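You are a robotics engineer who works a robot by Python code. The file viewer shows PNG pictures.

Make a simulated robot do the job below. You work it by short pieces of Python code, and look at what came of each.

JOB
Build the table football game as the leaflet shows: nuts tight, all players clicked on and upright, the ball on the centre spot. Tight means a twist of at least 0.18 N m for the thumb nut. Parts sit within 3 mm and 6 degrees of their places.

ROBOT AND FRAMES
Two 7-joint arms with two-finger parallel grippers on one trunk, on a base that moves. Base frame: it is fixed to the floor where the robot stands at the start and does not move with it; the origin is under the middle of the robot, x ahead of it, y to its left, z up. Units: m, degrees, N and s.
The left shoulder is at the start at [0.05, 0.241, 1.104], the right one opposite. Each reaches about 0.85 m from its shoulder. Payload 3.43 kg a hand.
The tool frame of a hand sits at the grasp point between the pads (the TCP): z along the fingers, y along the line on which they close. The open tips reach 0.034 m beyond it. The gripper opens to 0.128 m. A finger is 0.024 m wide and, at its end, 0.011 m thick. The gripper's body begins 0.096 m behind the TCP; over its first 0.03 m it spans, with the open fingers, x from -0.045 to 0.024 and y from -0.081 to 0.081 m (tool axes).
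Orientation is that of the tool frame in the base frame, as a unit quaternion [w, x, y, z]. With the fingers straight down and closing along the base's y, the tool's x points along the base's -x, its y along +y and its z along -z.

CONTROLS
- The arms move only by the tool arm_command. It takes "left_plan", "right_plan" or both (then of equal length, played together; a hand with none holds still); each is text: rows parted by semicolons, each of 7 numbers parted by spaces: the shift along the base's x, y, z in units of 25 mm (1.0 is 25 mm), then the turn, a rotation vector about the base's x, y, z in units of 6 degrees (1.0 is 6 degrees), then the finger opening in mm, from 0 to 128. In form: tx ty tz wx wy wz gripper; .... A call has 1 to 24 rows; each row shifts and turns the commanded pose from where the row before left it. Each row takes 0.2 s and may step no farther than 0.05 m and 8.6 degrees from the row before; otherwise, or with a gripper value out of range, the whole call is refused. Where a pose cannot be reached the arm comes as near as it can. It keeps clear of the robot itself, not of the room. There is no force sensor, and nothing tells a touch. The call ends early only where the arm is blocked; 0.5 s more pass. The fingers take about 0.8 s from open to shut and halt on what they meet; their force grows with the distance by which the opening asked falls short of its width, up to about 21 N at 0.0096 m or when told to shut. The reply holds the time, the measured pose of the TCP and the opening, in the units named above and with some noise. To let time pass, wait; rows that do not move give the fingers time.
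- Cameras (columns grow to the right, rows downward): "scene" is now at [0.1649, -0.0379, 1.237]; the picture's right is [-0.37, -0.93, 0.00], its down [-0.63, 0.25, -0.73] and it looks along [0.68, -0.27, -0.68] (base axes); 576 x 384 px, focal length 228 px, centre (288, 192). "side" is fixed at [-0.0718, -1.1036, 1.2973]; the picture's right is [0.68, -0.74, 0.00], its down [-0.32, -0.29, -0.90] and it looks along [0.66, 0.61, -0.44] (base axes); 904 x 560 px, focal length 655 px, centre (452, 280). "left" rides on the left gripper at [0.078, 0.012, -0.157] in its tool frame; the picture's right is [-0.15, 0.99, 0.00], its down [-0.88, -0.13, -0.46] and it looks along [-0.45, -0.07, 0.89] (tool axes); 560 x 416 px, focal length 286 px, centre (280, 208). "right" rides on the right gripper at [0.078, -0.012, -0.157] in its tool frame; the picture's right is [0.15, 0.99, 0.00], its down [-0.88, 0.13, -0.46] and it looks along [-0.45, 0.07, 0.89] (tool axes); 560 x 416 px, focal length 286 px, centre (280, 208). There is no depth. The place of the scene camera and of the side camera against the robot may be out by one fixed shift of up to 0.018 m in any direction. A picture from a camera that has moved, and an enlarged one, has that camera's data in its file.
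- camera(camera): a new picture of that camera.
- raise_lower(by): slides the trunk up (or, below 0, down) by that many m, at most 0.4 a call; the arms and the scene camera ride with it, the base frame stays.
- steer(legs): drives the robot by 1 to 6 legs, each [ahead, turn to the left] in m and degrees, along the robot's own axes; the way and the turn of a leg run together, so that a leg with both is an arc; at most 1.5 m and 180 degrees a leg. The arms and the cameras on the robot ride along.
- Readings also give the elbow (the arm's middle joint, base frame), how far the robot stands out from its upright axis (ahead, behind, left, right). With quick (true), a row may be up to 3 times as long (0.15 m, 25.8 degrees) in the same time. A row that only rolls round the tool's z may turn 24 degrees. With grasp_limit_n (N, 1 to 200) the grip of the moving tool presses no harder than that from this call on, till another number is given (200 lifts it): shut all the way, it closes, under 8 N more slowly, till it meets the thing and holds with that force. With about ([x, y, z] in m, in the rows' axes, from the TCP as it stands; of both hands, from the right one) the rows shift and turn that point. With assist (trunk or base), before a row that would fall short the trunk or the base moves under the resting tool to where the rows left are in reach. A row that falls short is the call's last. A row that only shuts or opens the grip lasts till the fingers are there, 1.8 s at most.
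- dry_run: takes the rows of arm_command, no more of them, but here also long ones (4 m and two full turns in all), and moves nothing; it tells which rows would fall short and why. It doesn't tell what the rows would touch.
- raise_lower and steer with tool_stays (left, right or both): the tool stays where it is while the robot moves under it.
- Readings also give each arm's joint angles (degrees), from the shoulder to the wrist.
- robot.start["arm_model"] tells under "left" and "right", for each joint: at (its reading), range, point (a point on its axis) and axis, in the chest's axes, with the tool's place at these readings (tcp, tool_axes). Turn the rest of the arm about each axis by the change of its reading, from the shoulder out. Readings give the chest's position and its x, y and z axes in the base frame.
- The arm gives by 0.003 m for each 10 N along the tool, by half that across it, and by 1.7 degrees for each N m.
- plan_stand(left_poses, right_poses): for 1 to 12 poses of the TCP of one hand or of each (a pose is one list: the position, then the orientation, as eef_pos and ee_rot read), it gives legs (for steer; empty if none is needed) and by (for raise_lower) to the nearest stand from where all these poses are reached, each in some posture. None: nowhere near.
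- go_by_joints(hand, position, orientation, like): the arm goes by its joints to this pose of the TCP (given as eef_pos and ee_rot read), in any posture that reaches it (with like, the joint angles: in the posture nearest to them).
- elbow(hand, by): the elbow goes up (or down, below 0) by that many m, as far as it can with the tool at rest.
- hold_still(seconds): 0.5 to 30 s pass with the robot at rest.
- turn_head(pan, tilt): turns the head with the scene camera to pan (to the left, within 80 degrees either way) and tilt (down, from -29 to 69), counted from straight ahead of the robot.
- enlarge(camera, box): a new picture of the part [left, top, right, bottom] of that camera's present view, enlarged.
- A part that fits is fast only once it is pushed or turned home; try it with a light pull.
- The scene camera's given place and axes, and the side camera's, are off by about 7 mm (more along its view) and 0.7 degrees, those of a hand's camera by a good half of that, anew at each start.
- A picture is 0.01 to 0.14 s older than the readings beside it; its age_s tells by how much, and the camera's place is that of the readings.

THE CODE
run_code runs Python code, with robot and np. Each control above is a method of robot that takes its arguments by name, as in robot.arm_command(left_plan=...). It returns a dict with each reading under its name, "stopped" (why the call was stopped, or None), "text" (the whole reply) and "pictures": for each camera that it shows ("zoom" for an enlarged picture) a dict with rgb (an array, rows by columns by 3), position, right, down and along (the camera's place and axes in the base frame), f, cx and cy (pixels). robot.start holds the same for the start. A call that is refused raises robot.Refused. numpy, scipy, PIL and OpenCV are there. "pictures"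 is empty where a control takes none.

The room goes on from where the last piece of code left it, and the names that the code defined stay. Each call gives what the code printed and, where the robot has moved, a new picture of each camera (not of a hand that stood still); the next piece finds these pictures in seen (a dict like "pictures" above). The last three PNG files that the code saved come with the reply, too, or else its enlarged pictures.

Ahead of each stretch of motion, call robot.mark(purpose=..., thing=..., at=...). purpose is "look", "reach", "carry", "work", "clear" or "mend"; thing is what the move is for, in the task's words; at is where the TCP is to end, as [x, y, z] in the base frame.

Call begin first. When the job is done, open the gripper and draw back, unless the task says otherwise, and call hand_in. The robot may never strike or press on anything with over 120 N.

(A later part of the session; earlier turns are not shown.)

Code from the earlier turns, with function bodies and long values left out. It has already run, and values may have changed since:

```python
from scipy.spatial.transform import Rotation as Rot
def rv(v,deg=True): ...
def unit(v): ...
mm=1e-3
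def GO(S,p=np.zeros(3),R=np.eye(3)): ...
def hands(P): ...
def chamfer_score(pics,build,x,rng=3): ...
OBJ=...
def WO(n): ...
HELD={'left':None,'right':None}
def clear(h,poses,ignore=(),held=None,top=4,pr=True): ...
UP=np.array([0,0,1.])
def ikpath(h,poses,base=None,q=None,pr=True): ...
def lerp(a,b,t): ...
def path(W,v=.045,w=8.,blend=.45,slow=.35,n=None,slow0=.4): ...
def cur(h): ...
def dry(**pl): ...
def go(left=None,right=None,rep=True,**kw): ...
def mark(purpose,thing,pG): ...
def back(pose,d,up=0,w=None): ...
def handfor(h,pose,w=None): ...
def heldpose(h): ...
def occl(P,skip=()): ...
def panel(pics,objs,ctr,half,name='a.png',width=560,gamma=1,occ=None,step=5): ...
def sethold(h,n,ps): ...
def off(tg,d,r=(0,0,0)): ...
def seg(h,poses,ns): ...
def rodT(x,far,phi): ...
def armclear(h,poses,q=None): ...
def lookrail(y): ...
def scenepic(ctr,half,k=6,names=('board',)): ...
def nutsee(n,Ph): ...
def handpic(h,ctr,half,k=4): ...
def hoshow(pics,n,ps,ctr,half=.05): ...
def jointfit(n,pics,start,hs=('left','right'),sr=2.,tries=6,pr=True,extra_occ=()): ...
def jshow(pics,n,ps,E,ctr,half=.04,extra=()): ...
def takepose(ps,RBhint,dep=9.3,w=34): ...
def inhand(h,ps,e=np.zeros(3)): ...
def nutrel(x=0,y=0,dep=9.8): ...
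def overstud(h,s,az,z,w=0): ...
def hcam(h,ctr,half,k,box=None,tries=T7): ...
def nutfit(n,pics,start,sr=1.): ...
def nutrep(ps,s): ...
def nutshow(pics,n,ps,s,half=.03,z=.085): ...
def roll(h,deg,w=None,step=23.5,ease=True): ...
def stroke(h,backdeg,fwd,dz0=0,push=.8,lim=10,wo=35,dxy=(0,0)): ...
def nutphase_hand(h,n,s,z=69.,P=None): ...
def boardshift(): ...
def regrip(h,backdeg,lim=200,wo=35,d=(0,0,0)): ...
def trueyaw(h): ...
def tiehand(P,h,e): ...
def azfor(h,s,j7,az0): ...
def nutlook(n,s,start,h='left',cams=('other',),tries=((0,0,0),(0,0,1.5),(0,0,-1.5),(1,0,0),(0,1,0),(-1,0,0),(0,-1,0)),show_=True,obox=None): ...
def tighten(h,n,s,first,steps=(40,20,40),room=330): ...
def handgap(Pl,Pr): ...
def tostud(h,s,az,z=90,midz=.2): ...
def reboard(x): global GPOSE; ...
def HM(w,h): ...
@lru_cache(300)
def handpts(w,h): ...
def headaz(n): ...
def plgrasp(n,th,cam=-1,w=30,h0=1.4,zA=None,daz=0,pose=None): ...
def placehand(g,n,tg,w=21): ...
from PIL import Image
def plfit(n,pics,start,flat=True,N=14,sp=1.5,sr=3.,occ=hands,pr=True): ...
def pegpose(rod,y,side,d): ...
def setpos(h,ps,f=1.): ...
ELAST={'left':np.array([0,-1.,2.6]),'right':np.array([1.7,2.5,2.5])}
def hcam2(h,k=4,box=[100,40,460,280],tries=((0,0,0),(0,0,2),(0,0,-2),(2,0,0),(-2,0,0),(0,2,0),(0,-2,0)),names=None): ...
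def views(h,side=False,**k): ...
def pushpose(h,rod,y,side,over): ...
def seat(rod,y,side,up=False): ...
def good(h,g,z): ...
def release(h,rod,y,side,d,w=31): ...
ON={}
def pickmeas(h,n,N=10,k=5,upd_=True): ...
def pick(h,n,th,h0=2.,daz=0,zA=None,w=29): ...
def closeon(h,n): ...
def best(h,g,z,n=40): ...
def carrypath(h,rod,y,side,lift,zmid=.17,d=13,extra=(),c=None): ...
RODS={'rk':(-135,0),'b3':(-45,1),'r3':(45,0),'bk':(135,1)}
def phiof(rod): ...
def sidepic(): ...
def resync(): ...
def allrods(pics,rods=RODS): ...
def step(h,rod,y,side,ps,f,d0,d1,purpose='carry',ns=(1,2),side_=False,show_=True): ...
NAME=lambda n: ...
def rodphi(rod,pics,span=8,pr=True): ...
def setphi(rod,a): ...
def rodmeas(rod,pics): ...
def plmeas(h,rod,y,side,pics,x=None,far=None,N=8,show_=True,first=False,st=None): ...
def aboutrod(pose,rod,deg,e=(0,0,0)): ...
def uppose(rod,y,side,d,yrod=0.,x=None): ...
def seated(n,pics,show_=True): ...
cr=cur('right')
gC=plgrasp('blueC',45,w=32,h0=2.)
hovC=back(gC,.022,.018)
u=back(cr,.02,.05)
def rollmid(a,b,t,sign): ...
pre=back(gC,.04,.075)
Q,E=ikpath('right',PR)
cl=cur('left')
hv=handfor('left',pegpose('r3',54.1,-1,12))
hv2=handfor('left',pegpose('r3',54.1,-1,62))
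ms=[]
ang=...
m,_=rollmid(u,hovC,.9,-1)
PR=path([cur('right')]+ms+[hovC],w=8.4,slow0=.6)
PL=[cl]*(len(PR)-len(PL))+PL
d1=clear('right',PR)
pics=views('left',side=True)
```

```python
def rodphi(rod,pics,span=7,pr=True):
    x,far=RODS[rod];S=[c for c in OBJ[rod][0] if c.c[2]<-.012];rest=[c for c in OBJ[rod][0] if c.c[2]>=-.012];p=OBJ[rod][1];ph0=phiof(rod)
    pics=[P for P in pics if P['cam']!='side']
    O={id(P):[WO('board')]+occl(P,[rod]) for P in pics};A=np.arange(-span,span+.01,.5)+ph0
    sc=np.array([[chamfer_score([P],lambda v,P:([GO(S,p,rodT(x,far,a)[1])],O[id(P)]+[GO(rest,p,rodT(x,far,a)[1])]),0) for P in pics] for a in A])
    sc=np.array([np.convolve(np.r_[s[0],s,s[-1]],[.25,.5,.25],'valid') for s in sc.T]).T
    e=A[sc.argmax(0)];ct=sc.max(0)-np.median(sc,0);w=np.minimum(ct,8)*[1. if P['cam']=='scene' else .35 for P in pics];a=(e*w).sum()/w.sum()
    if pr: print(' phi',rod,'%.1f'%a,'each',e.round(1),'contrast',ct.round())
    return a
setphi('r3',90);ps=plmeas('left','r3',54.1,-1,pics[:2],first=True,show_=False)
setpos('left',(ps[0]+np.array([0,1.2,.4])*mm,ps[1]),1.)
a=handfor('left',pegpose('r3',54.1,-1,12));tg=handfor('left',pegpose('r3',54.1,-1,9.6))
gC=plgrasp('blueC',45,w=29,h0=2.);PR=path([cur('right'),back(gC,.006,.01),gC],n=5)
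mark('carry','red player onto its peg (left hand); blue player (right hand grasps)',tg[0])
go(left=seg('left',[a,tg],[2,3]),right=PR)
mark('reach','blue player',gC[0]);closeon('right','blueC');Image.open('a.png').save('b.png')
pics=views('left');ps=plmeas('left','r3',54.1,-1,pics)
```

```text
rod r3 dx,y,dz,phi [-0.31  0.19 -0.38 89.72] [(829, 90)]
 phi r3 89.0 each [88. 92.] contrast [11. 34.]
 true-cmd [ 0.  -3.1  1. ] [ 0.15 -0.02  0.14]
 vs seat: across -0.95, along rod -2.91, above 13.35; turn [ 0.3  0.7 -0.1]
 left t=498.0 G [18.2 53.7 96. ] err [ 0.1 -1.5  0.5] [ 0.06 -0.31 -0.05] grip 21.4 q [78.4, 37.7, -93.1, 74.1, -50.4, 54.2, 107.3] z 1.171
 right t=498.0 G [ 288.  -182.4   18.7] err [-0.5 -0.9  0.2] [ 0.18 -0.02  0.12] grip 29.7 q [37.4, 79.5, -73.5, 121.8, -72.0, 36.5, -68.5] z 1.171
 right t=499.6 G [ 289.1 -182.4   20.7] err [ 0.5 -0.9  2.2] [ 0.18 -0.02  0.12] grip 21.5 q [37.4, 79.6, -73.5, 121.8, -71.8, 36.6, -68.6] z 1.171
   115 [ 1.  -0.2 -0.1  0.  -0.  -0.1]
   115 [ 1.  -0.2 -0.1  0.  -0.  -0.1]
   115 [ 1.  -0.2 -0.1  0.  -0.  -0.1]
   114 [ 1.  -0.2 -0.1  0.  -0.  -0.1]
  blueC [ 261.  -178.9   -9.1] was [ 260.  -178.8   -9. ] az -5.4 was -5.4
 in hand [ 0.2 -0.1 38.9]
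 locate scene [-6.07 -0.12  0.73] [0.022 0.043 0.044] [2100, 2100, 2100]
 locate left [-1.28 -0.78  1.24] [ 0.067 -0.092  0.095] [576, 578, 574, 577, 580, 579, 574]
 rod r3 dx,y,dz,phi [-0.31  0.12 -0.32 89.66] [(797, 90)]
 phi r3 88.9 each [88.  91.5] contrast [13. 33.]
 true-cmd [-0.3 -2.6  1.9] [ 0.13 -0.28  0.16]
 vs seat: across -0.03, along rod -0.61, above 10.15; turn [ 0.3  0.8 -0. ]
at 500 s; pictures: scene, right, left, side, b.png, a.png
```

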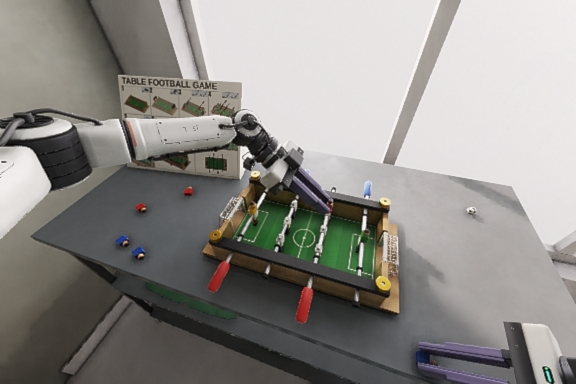

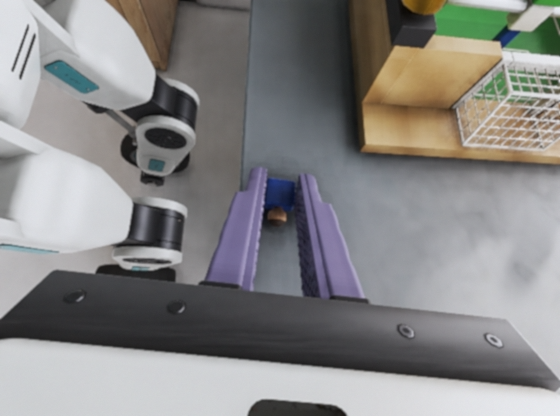

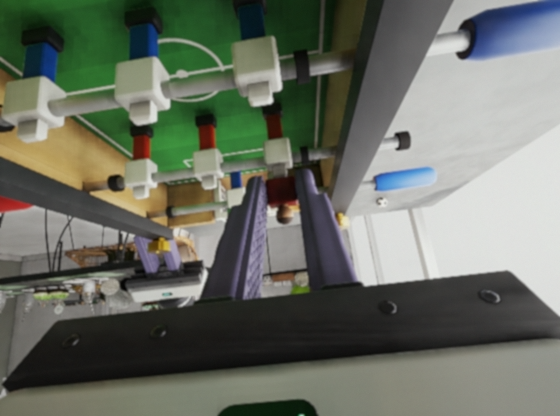

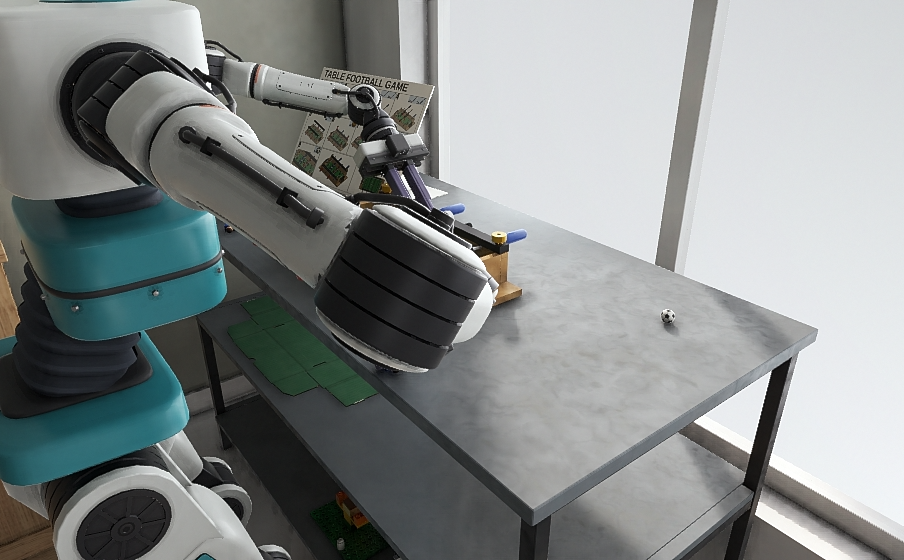

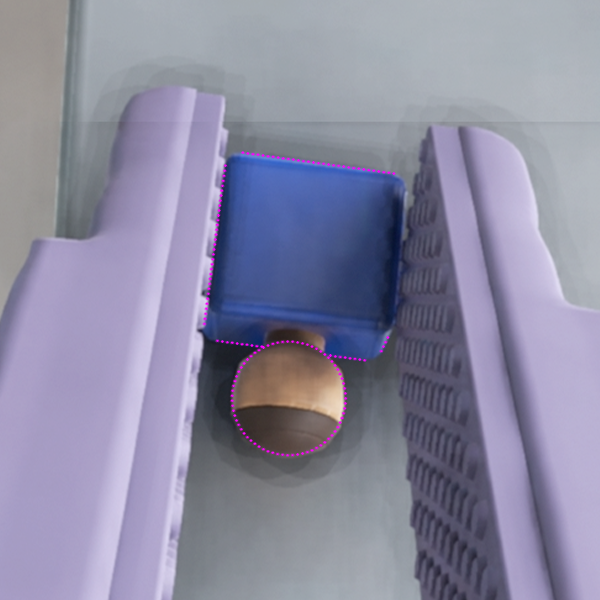

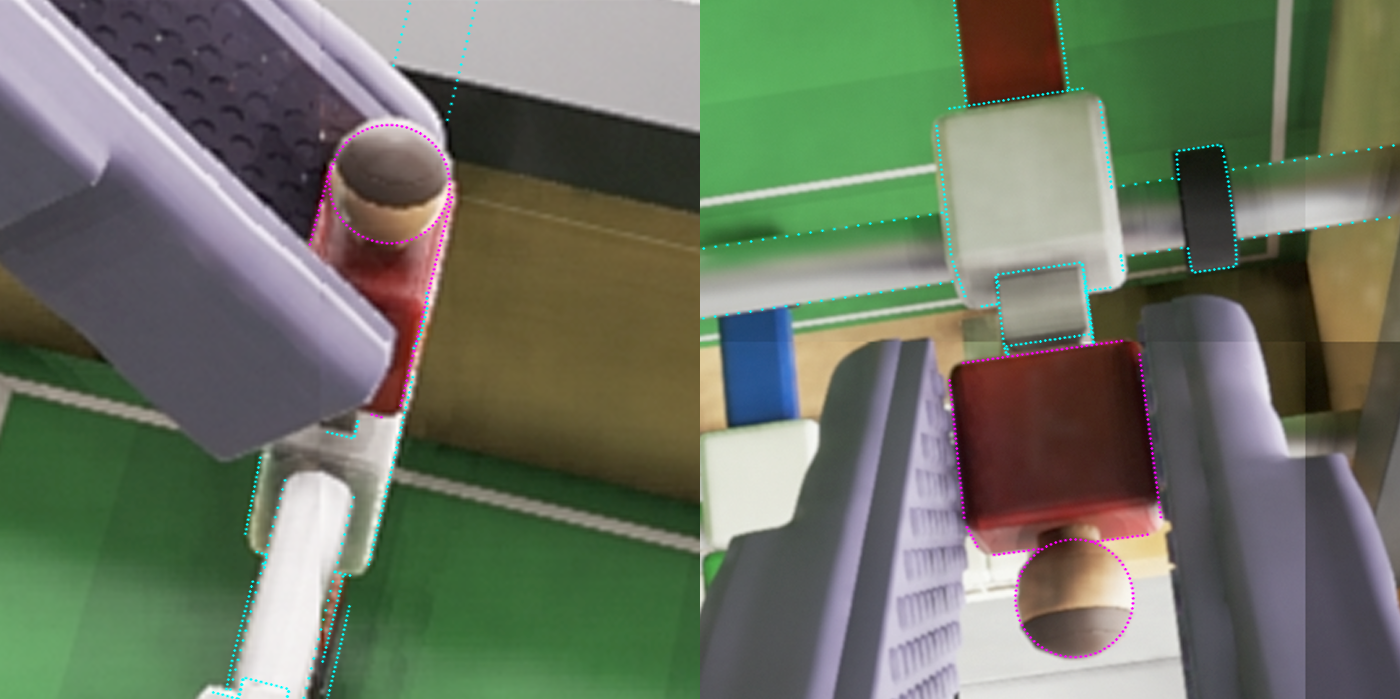

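```python
ps=step('left','r3',54.1,-1,ps,.8,9.3,3.5,purpose='work',ns=(1,3))
```

```text
left t=500.7 G [16.9 54.8 92. ] err [-1.2 -0.8  2.9] [ 0.06 -0.4  -0.06] grip 21.4 q [77.6, 37.3, -93.1, 73.4, -50.4, 54.0, 106.6] z 1.171
 locate scene [-5.95 -0.18  0.57] [0.019 0.047 0.044] [2106, 2106, 2105]
 locate left [-0.67 -0.44  1.23] [-0.064  0.033  0.138] [515, 517, 513, 513, 516, 517, 515]
 rod r3 dx,y,dz,phi [ 0.06  0.1   0.03 86.05] [(728, 86)]
 phi r3 87.6 each [87.4 87.9] contrast [12. 22.]
 true-cmd [ 0.2 -2.5  2.3] [ 0.09 -0.47  0.14]
 vs seat: across 0.76, along rod -0.13, above 3.57; turn [ 0.1 -1.2  0.8]
at 501 s; pictures: scene, left, side, a.png
```

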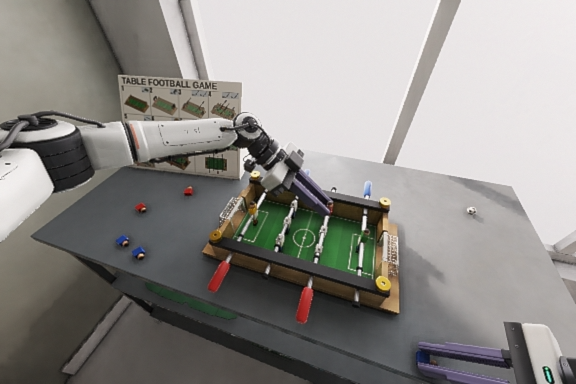

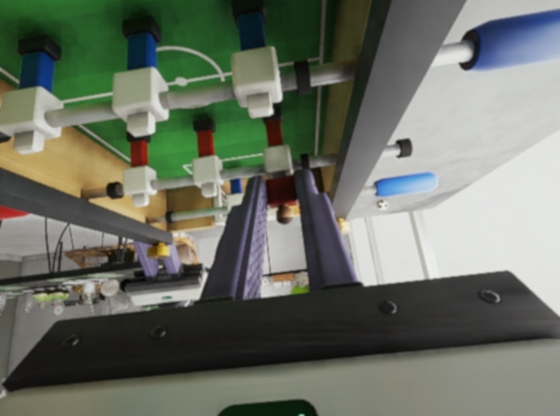

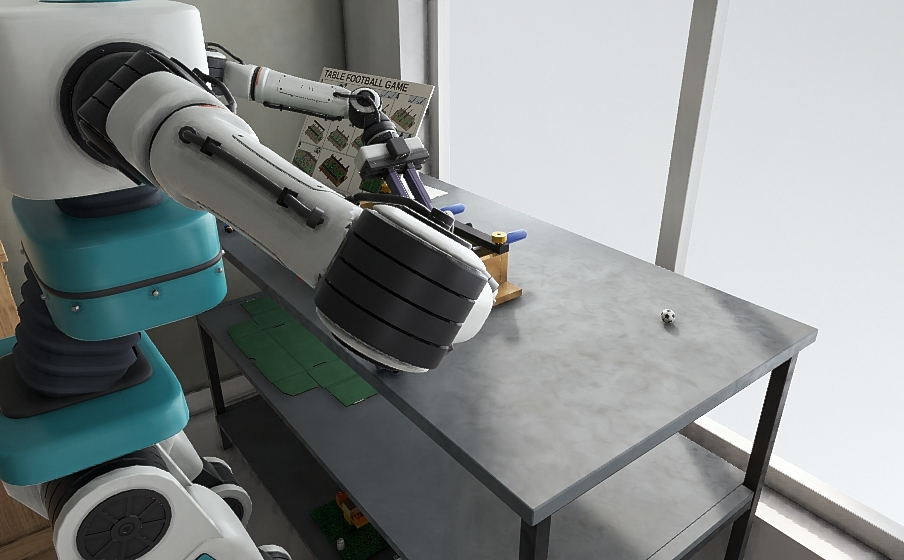

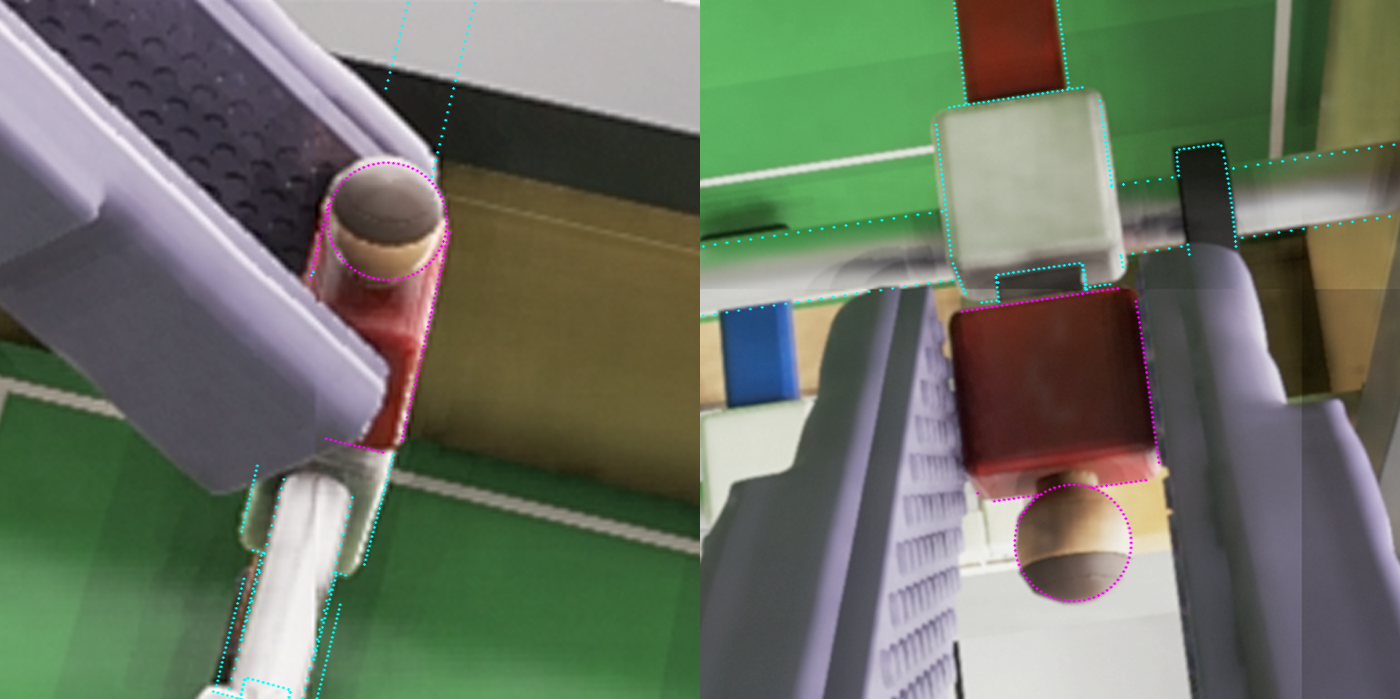

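```python
def finish(h,rod,y,side,ps,over=4.2,pull=3.2,f=.8,yrod=None,side_=False):
    n=HELD[h][0];setpos(h,ps,f);yrod=OBJ[rod][1][1]*1e3*.5 if yrod is None else yrod
    b=handfor(h,uppose(rod,y,side,0,yrod=yrod));a=handfor(h,uppose(rod,y,side,2.2,yrod=yrod));k=.33*np.sin(2*np.arccos(-b[1][2,2]))
    c=(b[0]+np.array([-side*k*over,0,-over])*mm,b[1],0);p=(b[0]+np.array([side*k*pull*.5,0,pull])*mm,b[1],0)
    mark('work','click the '+NAME(n)+' on',c[0]);go(**{h:seg(h,[a,b,c],[1,1,2])})
    mark('work','light pull on the '+NAME(n),p[0]);go(**{h:seg(h,[b,p],[2,2])})
    setphi(rod,90);ELAST[h]=ELAST[h]-[0,0,2.3]
    pics=views(h,side=side_);return plmeas(h,rod,y,side,pics,st=pegpose(rod,y,side,.8))
ps=finish('left','r3',54.1,-1,ps)
```

```text
left t=501.7 G [16.8 54.9 85.5] err [-1.2 -0.8  4.7] [ 0.2  -0.61 -0.14] grip 21.4 q [76.3, 37.3, -92.2, 72.3, -49.4, 54.1, 104.4] z 1.172
 left t=502.8 G [15.4 53.8 86.9] err [-0.7 -1.9 -1.3] [ 0.18  0.08 -0.02] grip 21.4 q [76.9, 37.7, -92.7, 73.3, -50.0, 53.9, 105.5] z 1.173
 locate scene [-5.9  -0.32  0.54] [0.026 0.051 0.043] [2072, 2073, 2071]
 locate left [-1.44  0.2   2.46] [-0.117 -0.05   0.048] [477, 477, 476, 477, 477, 477, 476]
 rod r3 dx,y,dz,phi [-0.54 -0.03  0.27 89.41] [(726, 89)]
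 phi r3 90.0 each [89.5 91.5] contrast [14. 12.]
 true-cmd [ 0.4 -2.8 -0.8] [ 0.18 -0.03  0.1 ]
 vs seat: across 0.41, along rod -0.21, above -0.29; turn [0.1 0.2 0.8]
at 503 s; pictures: scene, left, side, a.png
```

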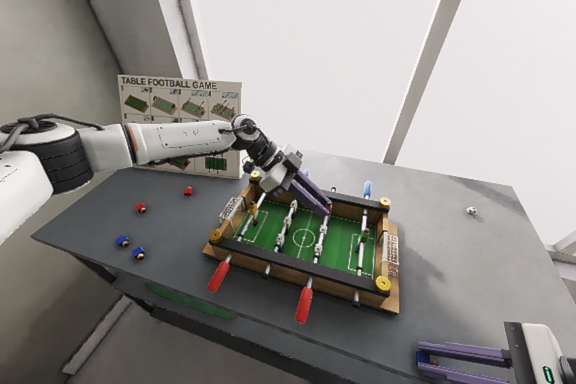

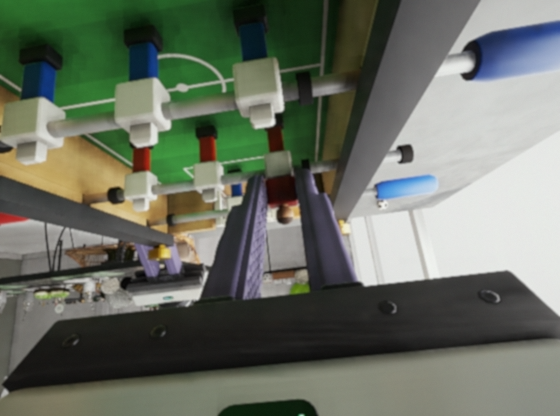

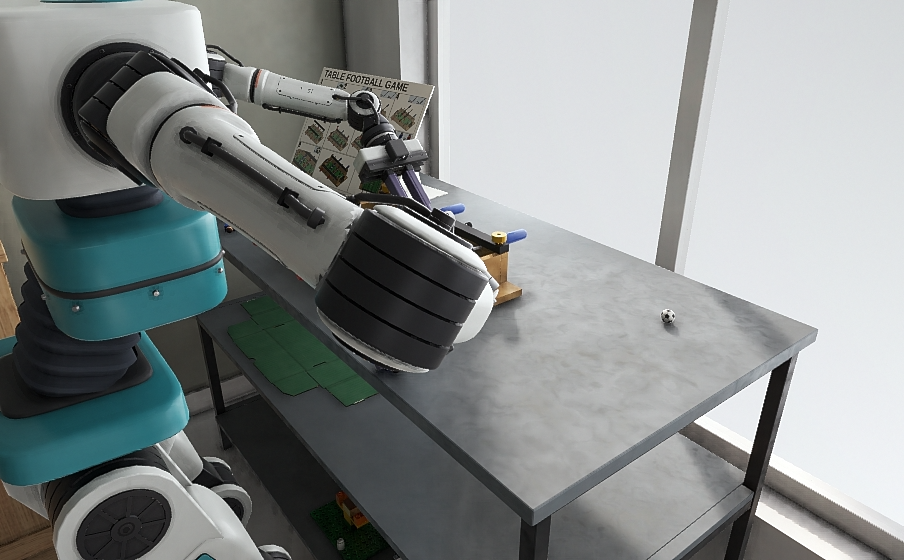

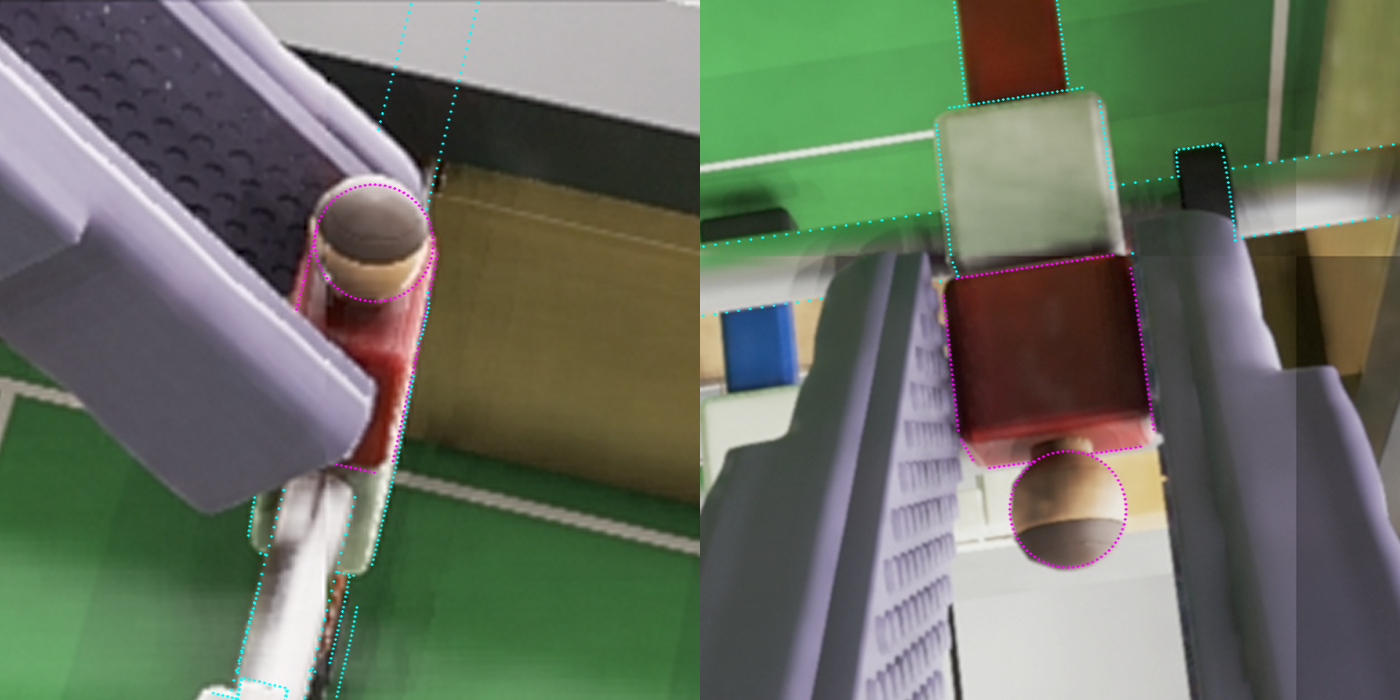

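```python
mark('clear','red player',cur('left')[0])
release('left','r3',54.1,-1,[.5,0,-2.4])
def topick(h,n,th,zmid=.185,**k):
    c=cur(h);g=plgrasp(n,th,w=32,h0=2.,**k);hov=back(g,.022,.018);u=back(c,.03,.05);m=lerp(u,hov,.5);m=(m[0]*[1,1,0]+[0,0,zmid],m[1],32)
    return [c,u,m,back(g,.045,.07),hov],g
WL,g=topick('left','redC',42)
cr=cur('right');hv=handfor('right',pegpose('b3',54.1,1,12));hv2=handfor('right',pegpose('b3',54.1,1,62))
up=(cr[0]+np.array([.01,0,.1]),cr[1],0);ms=[]
for t,zz,tp in((.1,.12,0),(.4,.19,.3),(.7,.19,.65),(.94,hv2[0][2],1)):
    m,ang=rollmid(cr,hv,t,1);p=up[0]*(1-tp)+hv2[0]*tp;ms.append((p*[1,1,0]+[0,0,zz],m[1],0))
PR=path([cr]+ms+[hv],w=8.45,slow0=.55);PL=path(WL,n=19);print(ang,len(PR),len(PL))
Q,E=ikpath('left',PL+[g]);ikpath('right',PR);clear('left',PL);clear('right',PR);armclear('left',PL);armclear('right',PR);handgap(PL,PR);dry(left=PL+[g]);dry(right=PR)
Image.new('RGB',(8,8)).save('t.png')
```

```text
left t=503.7 G [16.2 53.  87.5] err [-0.4 -2.7  1.7] [ 0.25 -0.31 -0.1 ] grip 30.1 q [76.6, 37.7, -92.4, 73.1, -49.6, 53.9, 105.1] z 1.173
176.23340398986852 23 19
 ik left maxerr 0.0@19 end [  70.   72. -100.   98. -144.   76.  115.] min j4 74 j7 107..116 j6 56..92
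 ik right maxerr 0.0@22 end [ 71.  11. -81.  62. -73.  52. 127.] min j4 62 j7 -61..127 j6 40..61
 clear left ['fing-redB 5@0', 'fing-r3 13@0', 'fing-rail1 14@0', 'fing-board 20@0']
 clear right ['fing-b3 5@22', 'held-b3 6@22', 'fing-rail1 25@22', 'fing-redB 27@22']
 arm clear (np.float64(0.12657043174732796), 'room', 15)
 arm clear (np.float64(0.13646598272966376), 'rail1', 22)
 hand gap [292 303 318 330 337 345 357 371 374 371 367 364 352 334 322 311 299 288 278 265 262 269 273]
 dry: every row is in reach
 dry: every row is in reach
at 504 s; pictures: scene, left, side, t.png
```

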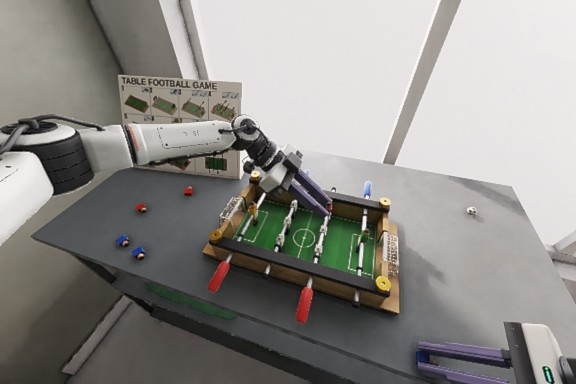

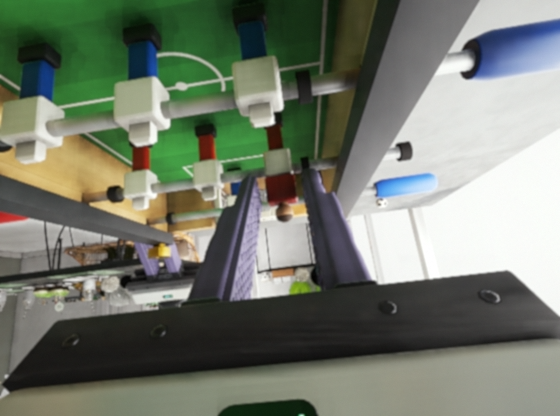

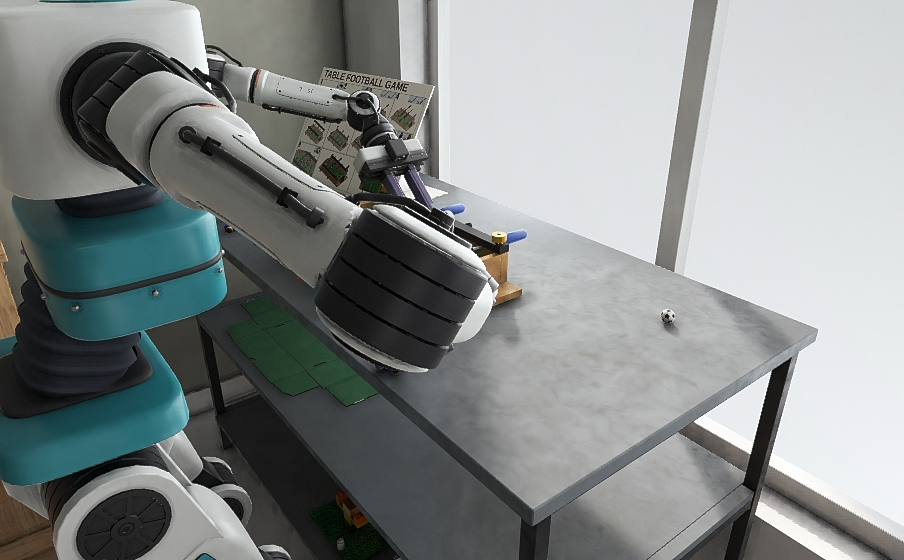

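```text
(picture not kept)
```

```python
mark('carry','blue player to the blue three-player rod (right hand); red player (left hand reaches)',hv[0])
go(left=PL,right=PR)
pickmeas('left','redC');Image.open('a.png').save('b.png')
ELAST['right']=np.array([1.5,-1.5,2.])
pics=views('right',side=True);ps=plmeas('right','b3',54.1,1,pics,first=True)
```

```text
left t=508.7 G [-459.5  -50.8   52.7] err [-2.2 -1.5 -0.9] [-0.2  -0.12 -0.1 ] grip 31.8 q [98.4, 72.2, -127.5, 104.3, -136.9, 76.7, 118.9] z 1.170
 right t=508.7 G [-15.6  53.1  94.7] err [ 0.3 -1.2 -0.4] [-0.08  0.12 -0.04] grip 21.7 q [72.0, 11.1, -81.5, 62.7, -71.8, 52.0, 127.0] z 1.170
   96 [-0.4  1.8  0.1 -0.  -0.   0.3]
   96 [-0.4  1.8  0.1 -0.  -0.   0.5]
   94 [-0.2  2.1  0.1 -0.  -0.  -0.1]
   94 [-0.2  2.1  0.1 -0.  -0.  -0.2]
  redC [-498.3  -33.2   -9.1] was [-497.9  -34.9   -9.1] az -19.3 was -19.6
 locate scene [-5.94 -0.26  0.48] [0.039 0.04  0.042] [2150, 2152, 2150]
 locate right [ 0.7  -0.78 -0.69] [0.228 0.03  0.273] [509, 510, 509, 510, 509, 510, 510]
 locate side [-0.4  -0.83  0.18] [ 0.005 -0.001 -0.005] [2175]
 rod b3 dx,y,dz,phi [-0.02  0.3  -0.19 92.19] [(1171, 92)]
 phi b3 92.5 each [92.3 93.8] contrast [19.  5.]
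 true-cmd [ 0.9 -1.4  0. ] [-0.15  0.48  0.04]
 vs seat: across -1.32, along rod -1.53, above 11.62; turn [-0.2 -1.2  0.5]
at 509 s; pictures: scene, right, left, side, b.png, a.png
```

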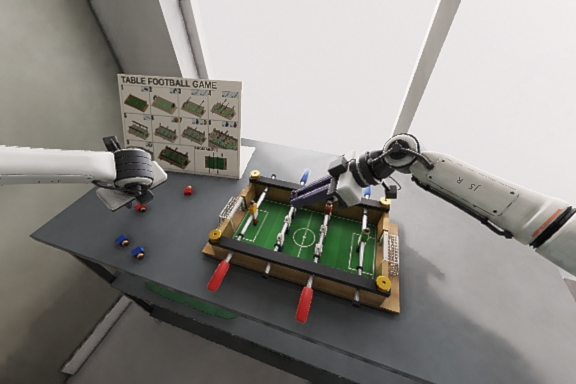

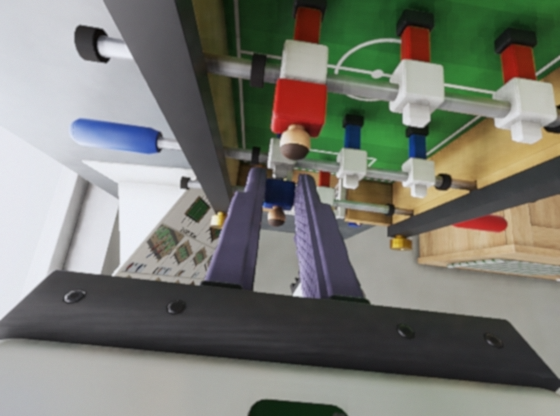

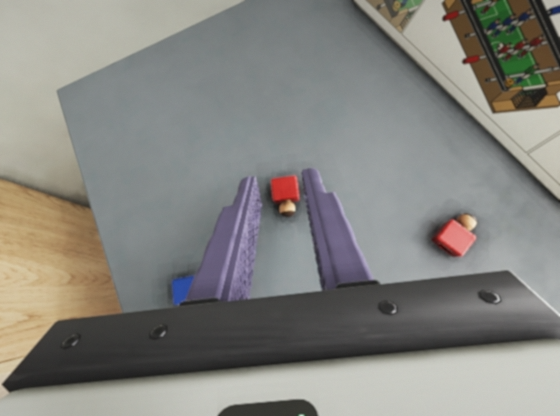

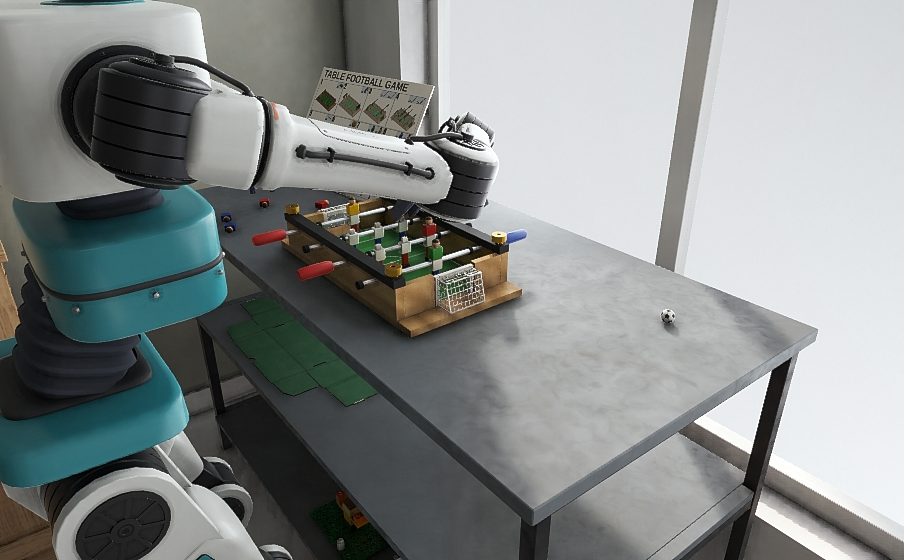

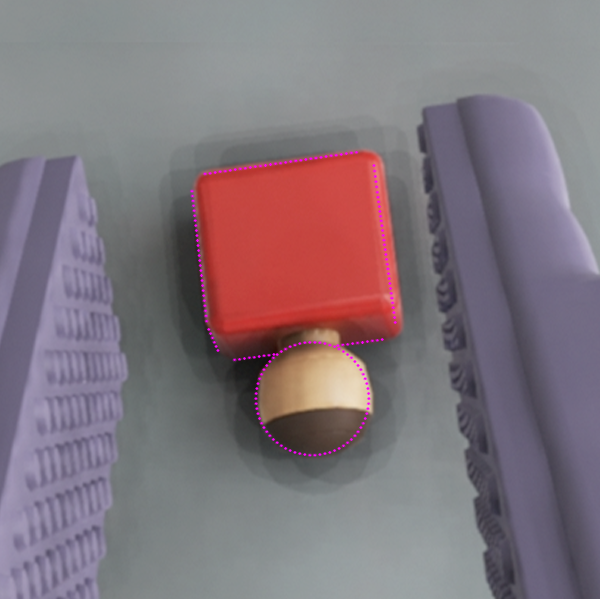

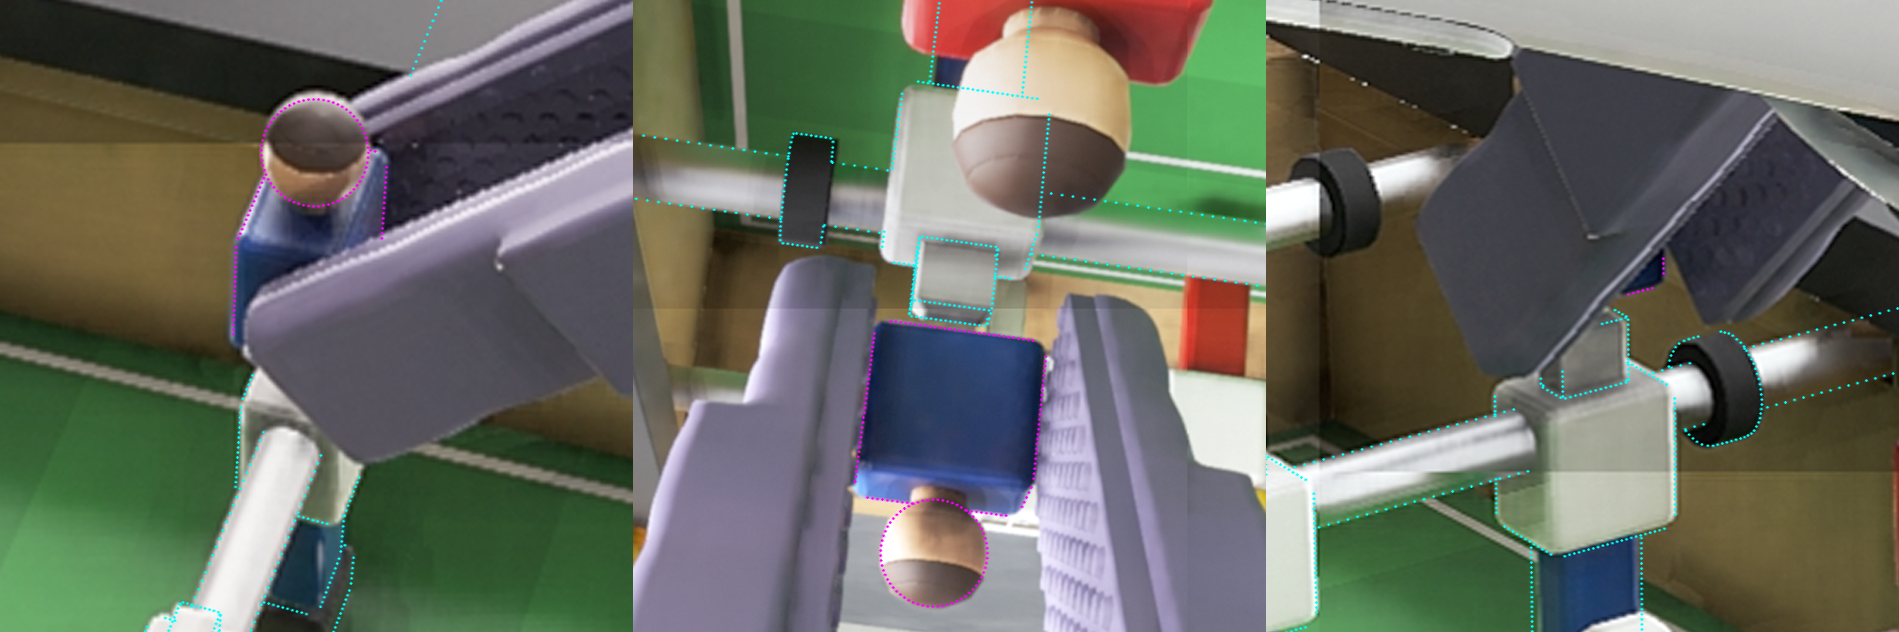

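```python
setpos('right',(ps[0]+np.array([.1,.6,0])*mm,ps[1]),1.)
a=handfor('right',pegpose('b3',54.1,1,11));tg=handfor('right',pegpose('b3',54.1,1,9.6))
g=plgrasp('redC',42,w=29,h0=2.);PL=path([cur('left'),back(g,.006,.01),g],n=5)
mark('carry','blue player onto its peg (right hand); red player (left hand grasps)',tg[0])
go(right=seg('right',[a,tg],[2,3]),left=PL)
mark('reach','red player',g[0]);closeon('left','redC');Image.open('a.png').save('b.png')
pics=views('right',side=True);ps=plmeas('right','b3',54.1,1,pics)
```

```text
left t=510.3 G [-473.1  -44.    19.6] err [-1.6 -1.5  0.4] [-0.32 -0.14 -0.3 ] grip 29.7 q [93.2, 69.4, -128.0, 98.2, -138.2, 71.1, 120.9] z 1.170
 right t=510.3 G [-13.7  53.7  92.5] err [ 0.9 -1.6 -0.3] [-0.28  0.33  0.03] grip 21.7 q [71.6, 11.0, -81.1, 61.9, -71.2, 52.2, 125.9] z 1.170
 left t=512.2 G [-473.3  -44.    19.5] err [-1.8 -1.5  0.3] [-0.32 -0.14 -0.3 ] grip 21.9 q [93.2, 69.4, -128.0, 98.2, -138.2, 71.1, 120.9] z 1.170
   96 [ 0.3  0.6  0.2 -0.  -0.   0.1]
   95 [ 0.3  0.6  0.2 -0.  -0.   0.1]
   94 [ 0.3  0.6  0.2 -0.  -0.   0.1]
   78 [-0.1 -1.1  0.1  0.  -0.   7.5]
  redC [-498.   -32.6   -8.8] was [-498.3  -33.2   -9. ] az -19.2 was -19.3
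 in hand [ 2.1  0.7 39.8]
 locate scene [-6.06 -0.31  0.53] [0.036 0.042 0.042] [2147, 2147, 2146]
 locate right [ 0.44 -0.73 -0.66] [ 0.134 -0.065  0.145] [479, 478, 476, 479, 479, 480, 479]
 locate side [-0.42 -0.84  0.17] [ 0.005 -0.002 -0.006] [2140]
 rod b3 dx,y,dz,phi [-0.01  0.34 -0.14 92.21] [(1126, 92)]
 phi b3 92.8 each [92.5 93.5] contrast [17. 12.]
 true-cmd [ 1.  -1.   0.2] [-0.23  0.52  0.02]
 vs seat: across 0.09, along rod -0.16, above 9.80; turn [-0.1 -2.1  0.3]
at 512 s; pictures: scene, left, side, b.png, a.png
```

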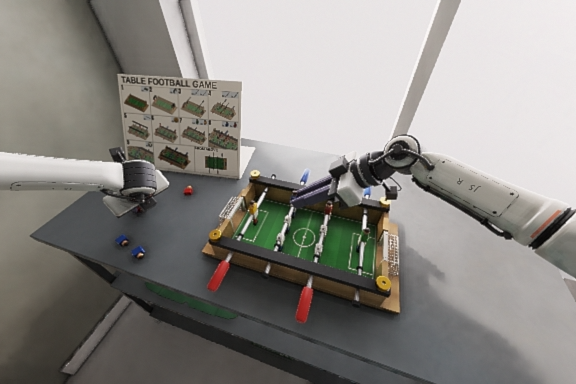

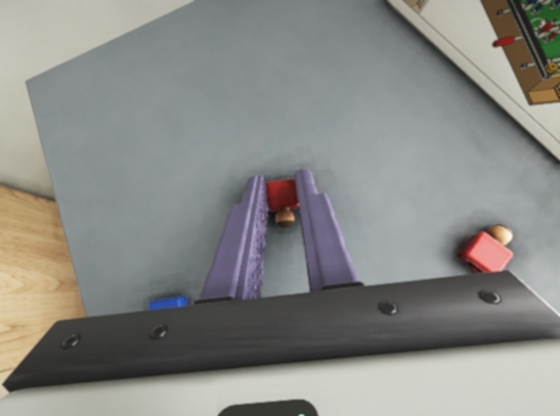

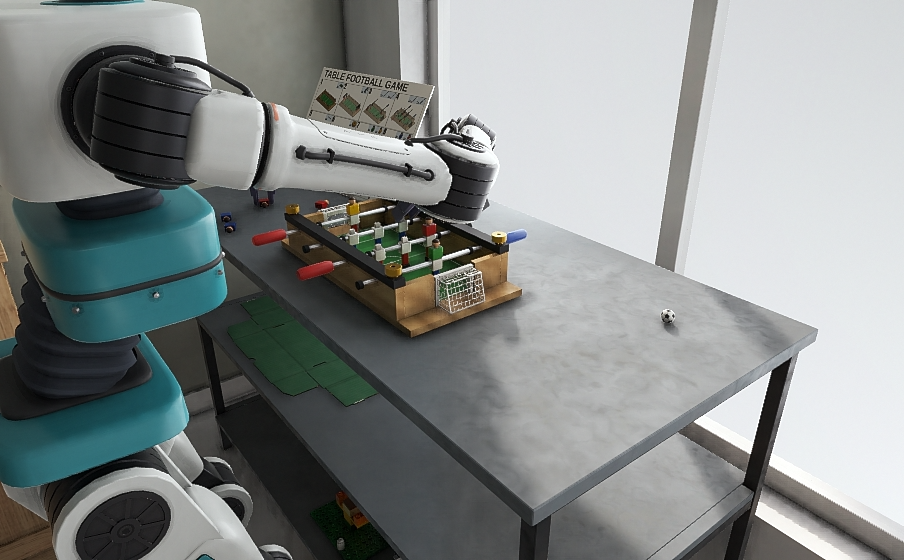

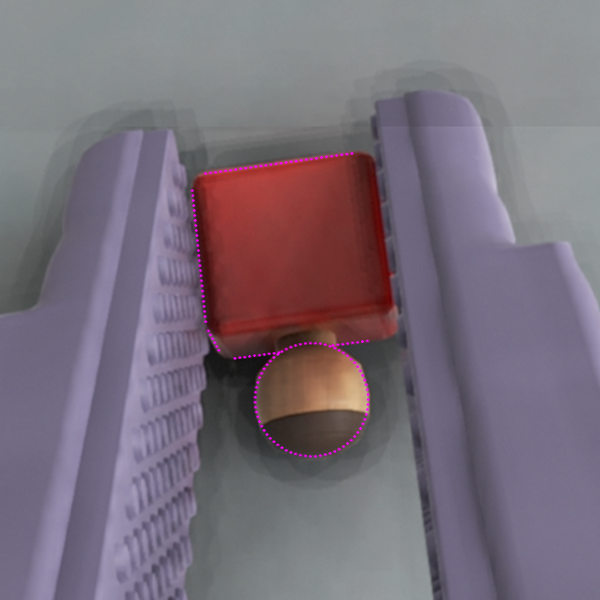

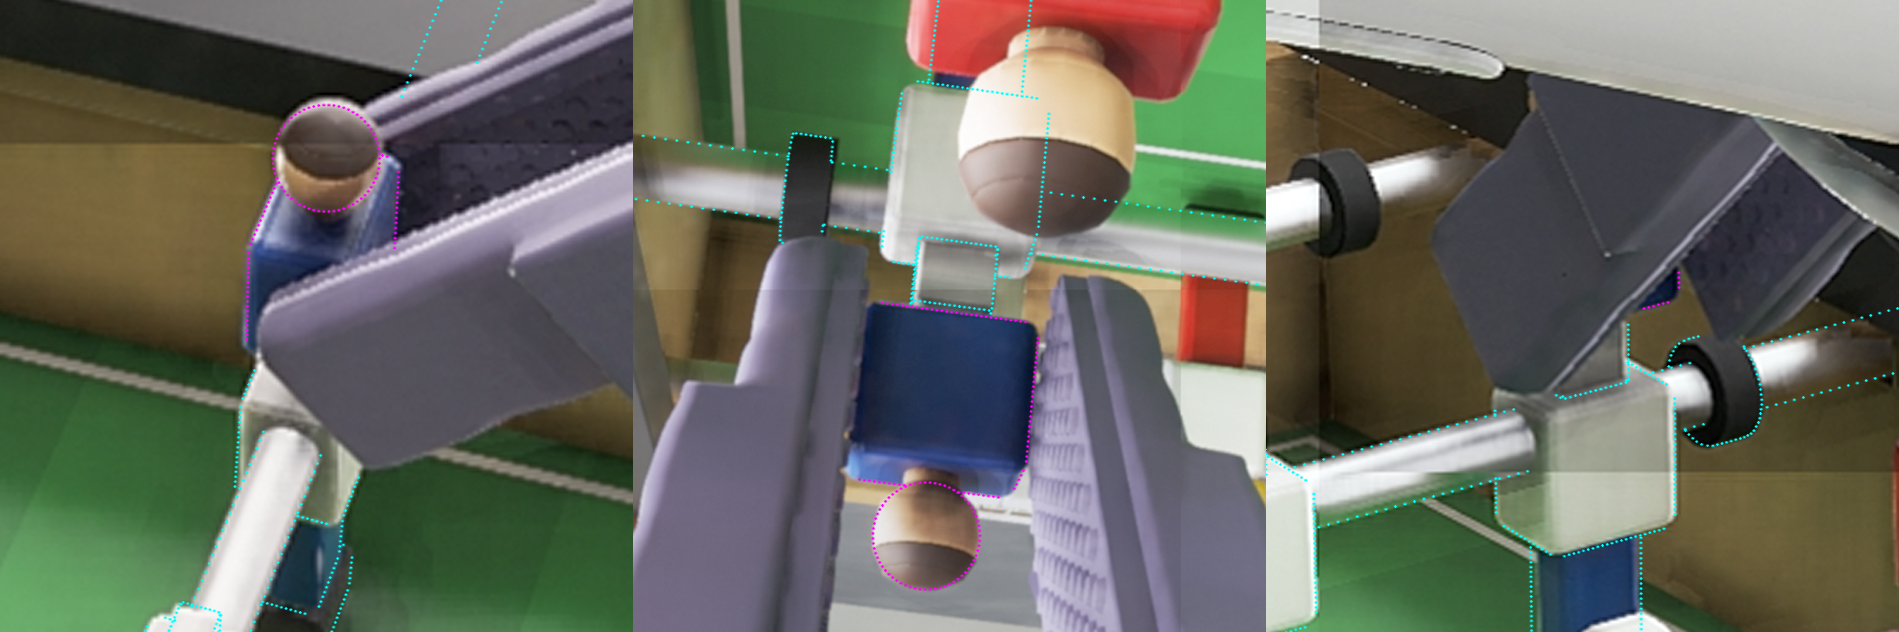

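```python
def setturn(h,deg): p,R=heldpose(h);sethold(h,HELD[h][0],(p,rv([0,deg,0])@R))
setturn('right',-1.)
ps=step('right','b3',54.1,1,ps,.8,8.5,3.5,purpose='work',ns=(1,2),side_=True)
d=(ps[0]-seat('b3',54.1,1)[0])*1e3
assert abs(d[0])<1.2 and abs(d[1])<.9 and d[2]<5
ps=finish('right','b3',54.1,1,ps,side_=True)
```

```text
right t=513.1 G [-14.6  54.7  85.3] err [-0.2 -0.6 -0.6] [-0.22  0.17 -0.03] grip 21.7 q [70.2, 11.0, -80.5, 61.2, -70.7, 51.5, 123.9] z 1.170
 locate scene [-6.12 -0.31  0.56] [0.039 0.032 0.047] [2125, 2125, 2123]
 locate right [ 1.23 -1.38 -1.43] [ 0.318 -0.01   0.171] [453, 454, 453, 455, 453, 452, 455]
 locate side [-0.53 -0.82  0.2 ] [ 0.002 -0.005 -0.009] [2046]
 rod b3 dx,y,dz,phi [-0.01  1.2  -0.15 93.32] [(1056, 93)]
 phi b3 92.3 each [93.3 89.3] contrast [16.  9.]
 true-cmd [ 1.2 -0.5  0.1] [-0.08  0.48  0.04]
 vs seat: across 0.31, along rod -0.45, above 3.52; turn [-0.1  0.3  0.6]
 right t=514.2 G [-16.3  55.1  84.3] err [ 1.4 -0.2  4.5] [-0.22  0.49 -0.13] grip 21.7 q [71.6, 9.7, -82.0, 60.1, -71.8, 52.4, 125.8] z 1.169
 right t=515.2 G [-15.6  55.   85.4] err [ 0.2 -0.3 -1.8] [-0.28  0.02 -0.16] grip 21.7 q [72.0, 9.9, -82.3, 60.7, -72.1, 52.6, 126.7] z 1.171
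 locate scene [-6.17 -0.29  0.56] [0.04  0.027 0.046] [2139, 2139, 2138]
 locate right [ 0.98 -1.07 -2.2 ] [ 0.362 -0.133  0.105] [455, 454, 460, 458, 458, 457, 457]
 locate side [-0.4  -0.82  0.19] [ 0.006  0.    -0.006] [2181]
 rod b3 dx,y,dz,phi [-0.43  0.91  0.67 92.42] [(1020, 92)]
 phi b3 92.8 each [92.5 93.5] contrast [18. 15.]
 true-cmd [ 0.7 -0.7 -2.5] [-0.23  0.47  0.02]
 vs seat: across 0.29, along rod -0.57, above -0.12; turn [-0.4 -3.6  0.7]
at 515 s; pictures: scene, right, side, a.png
```

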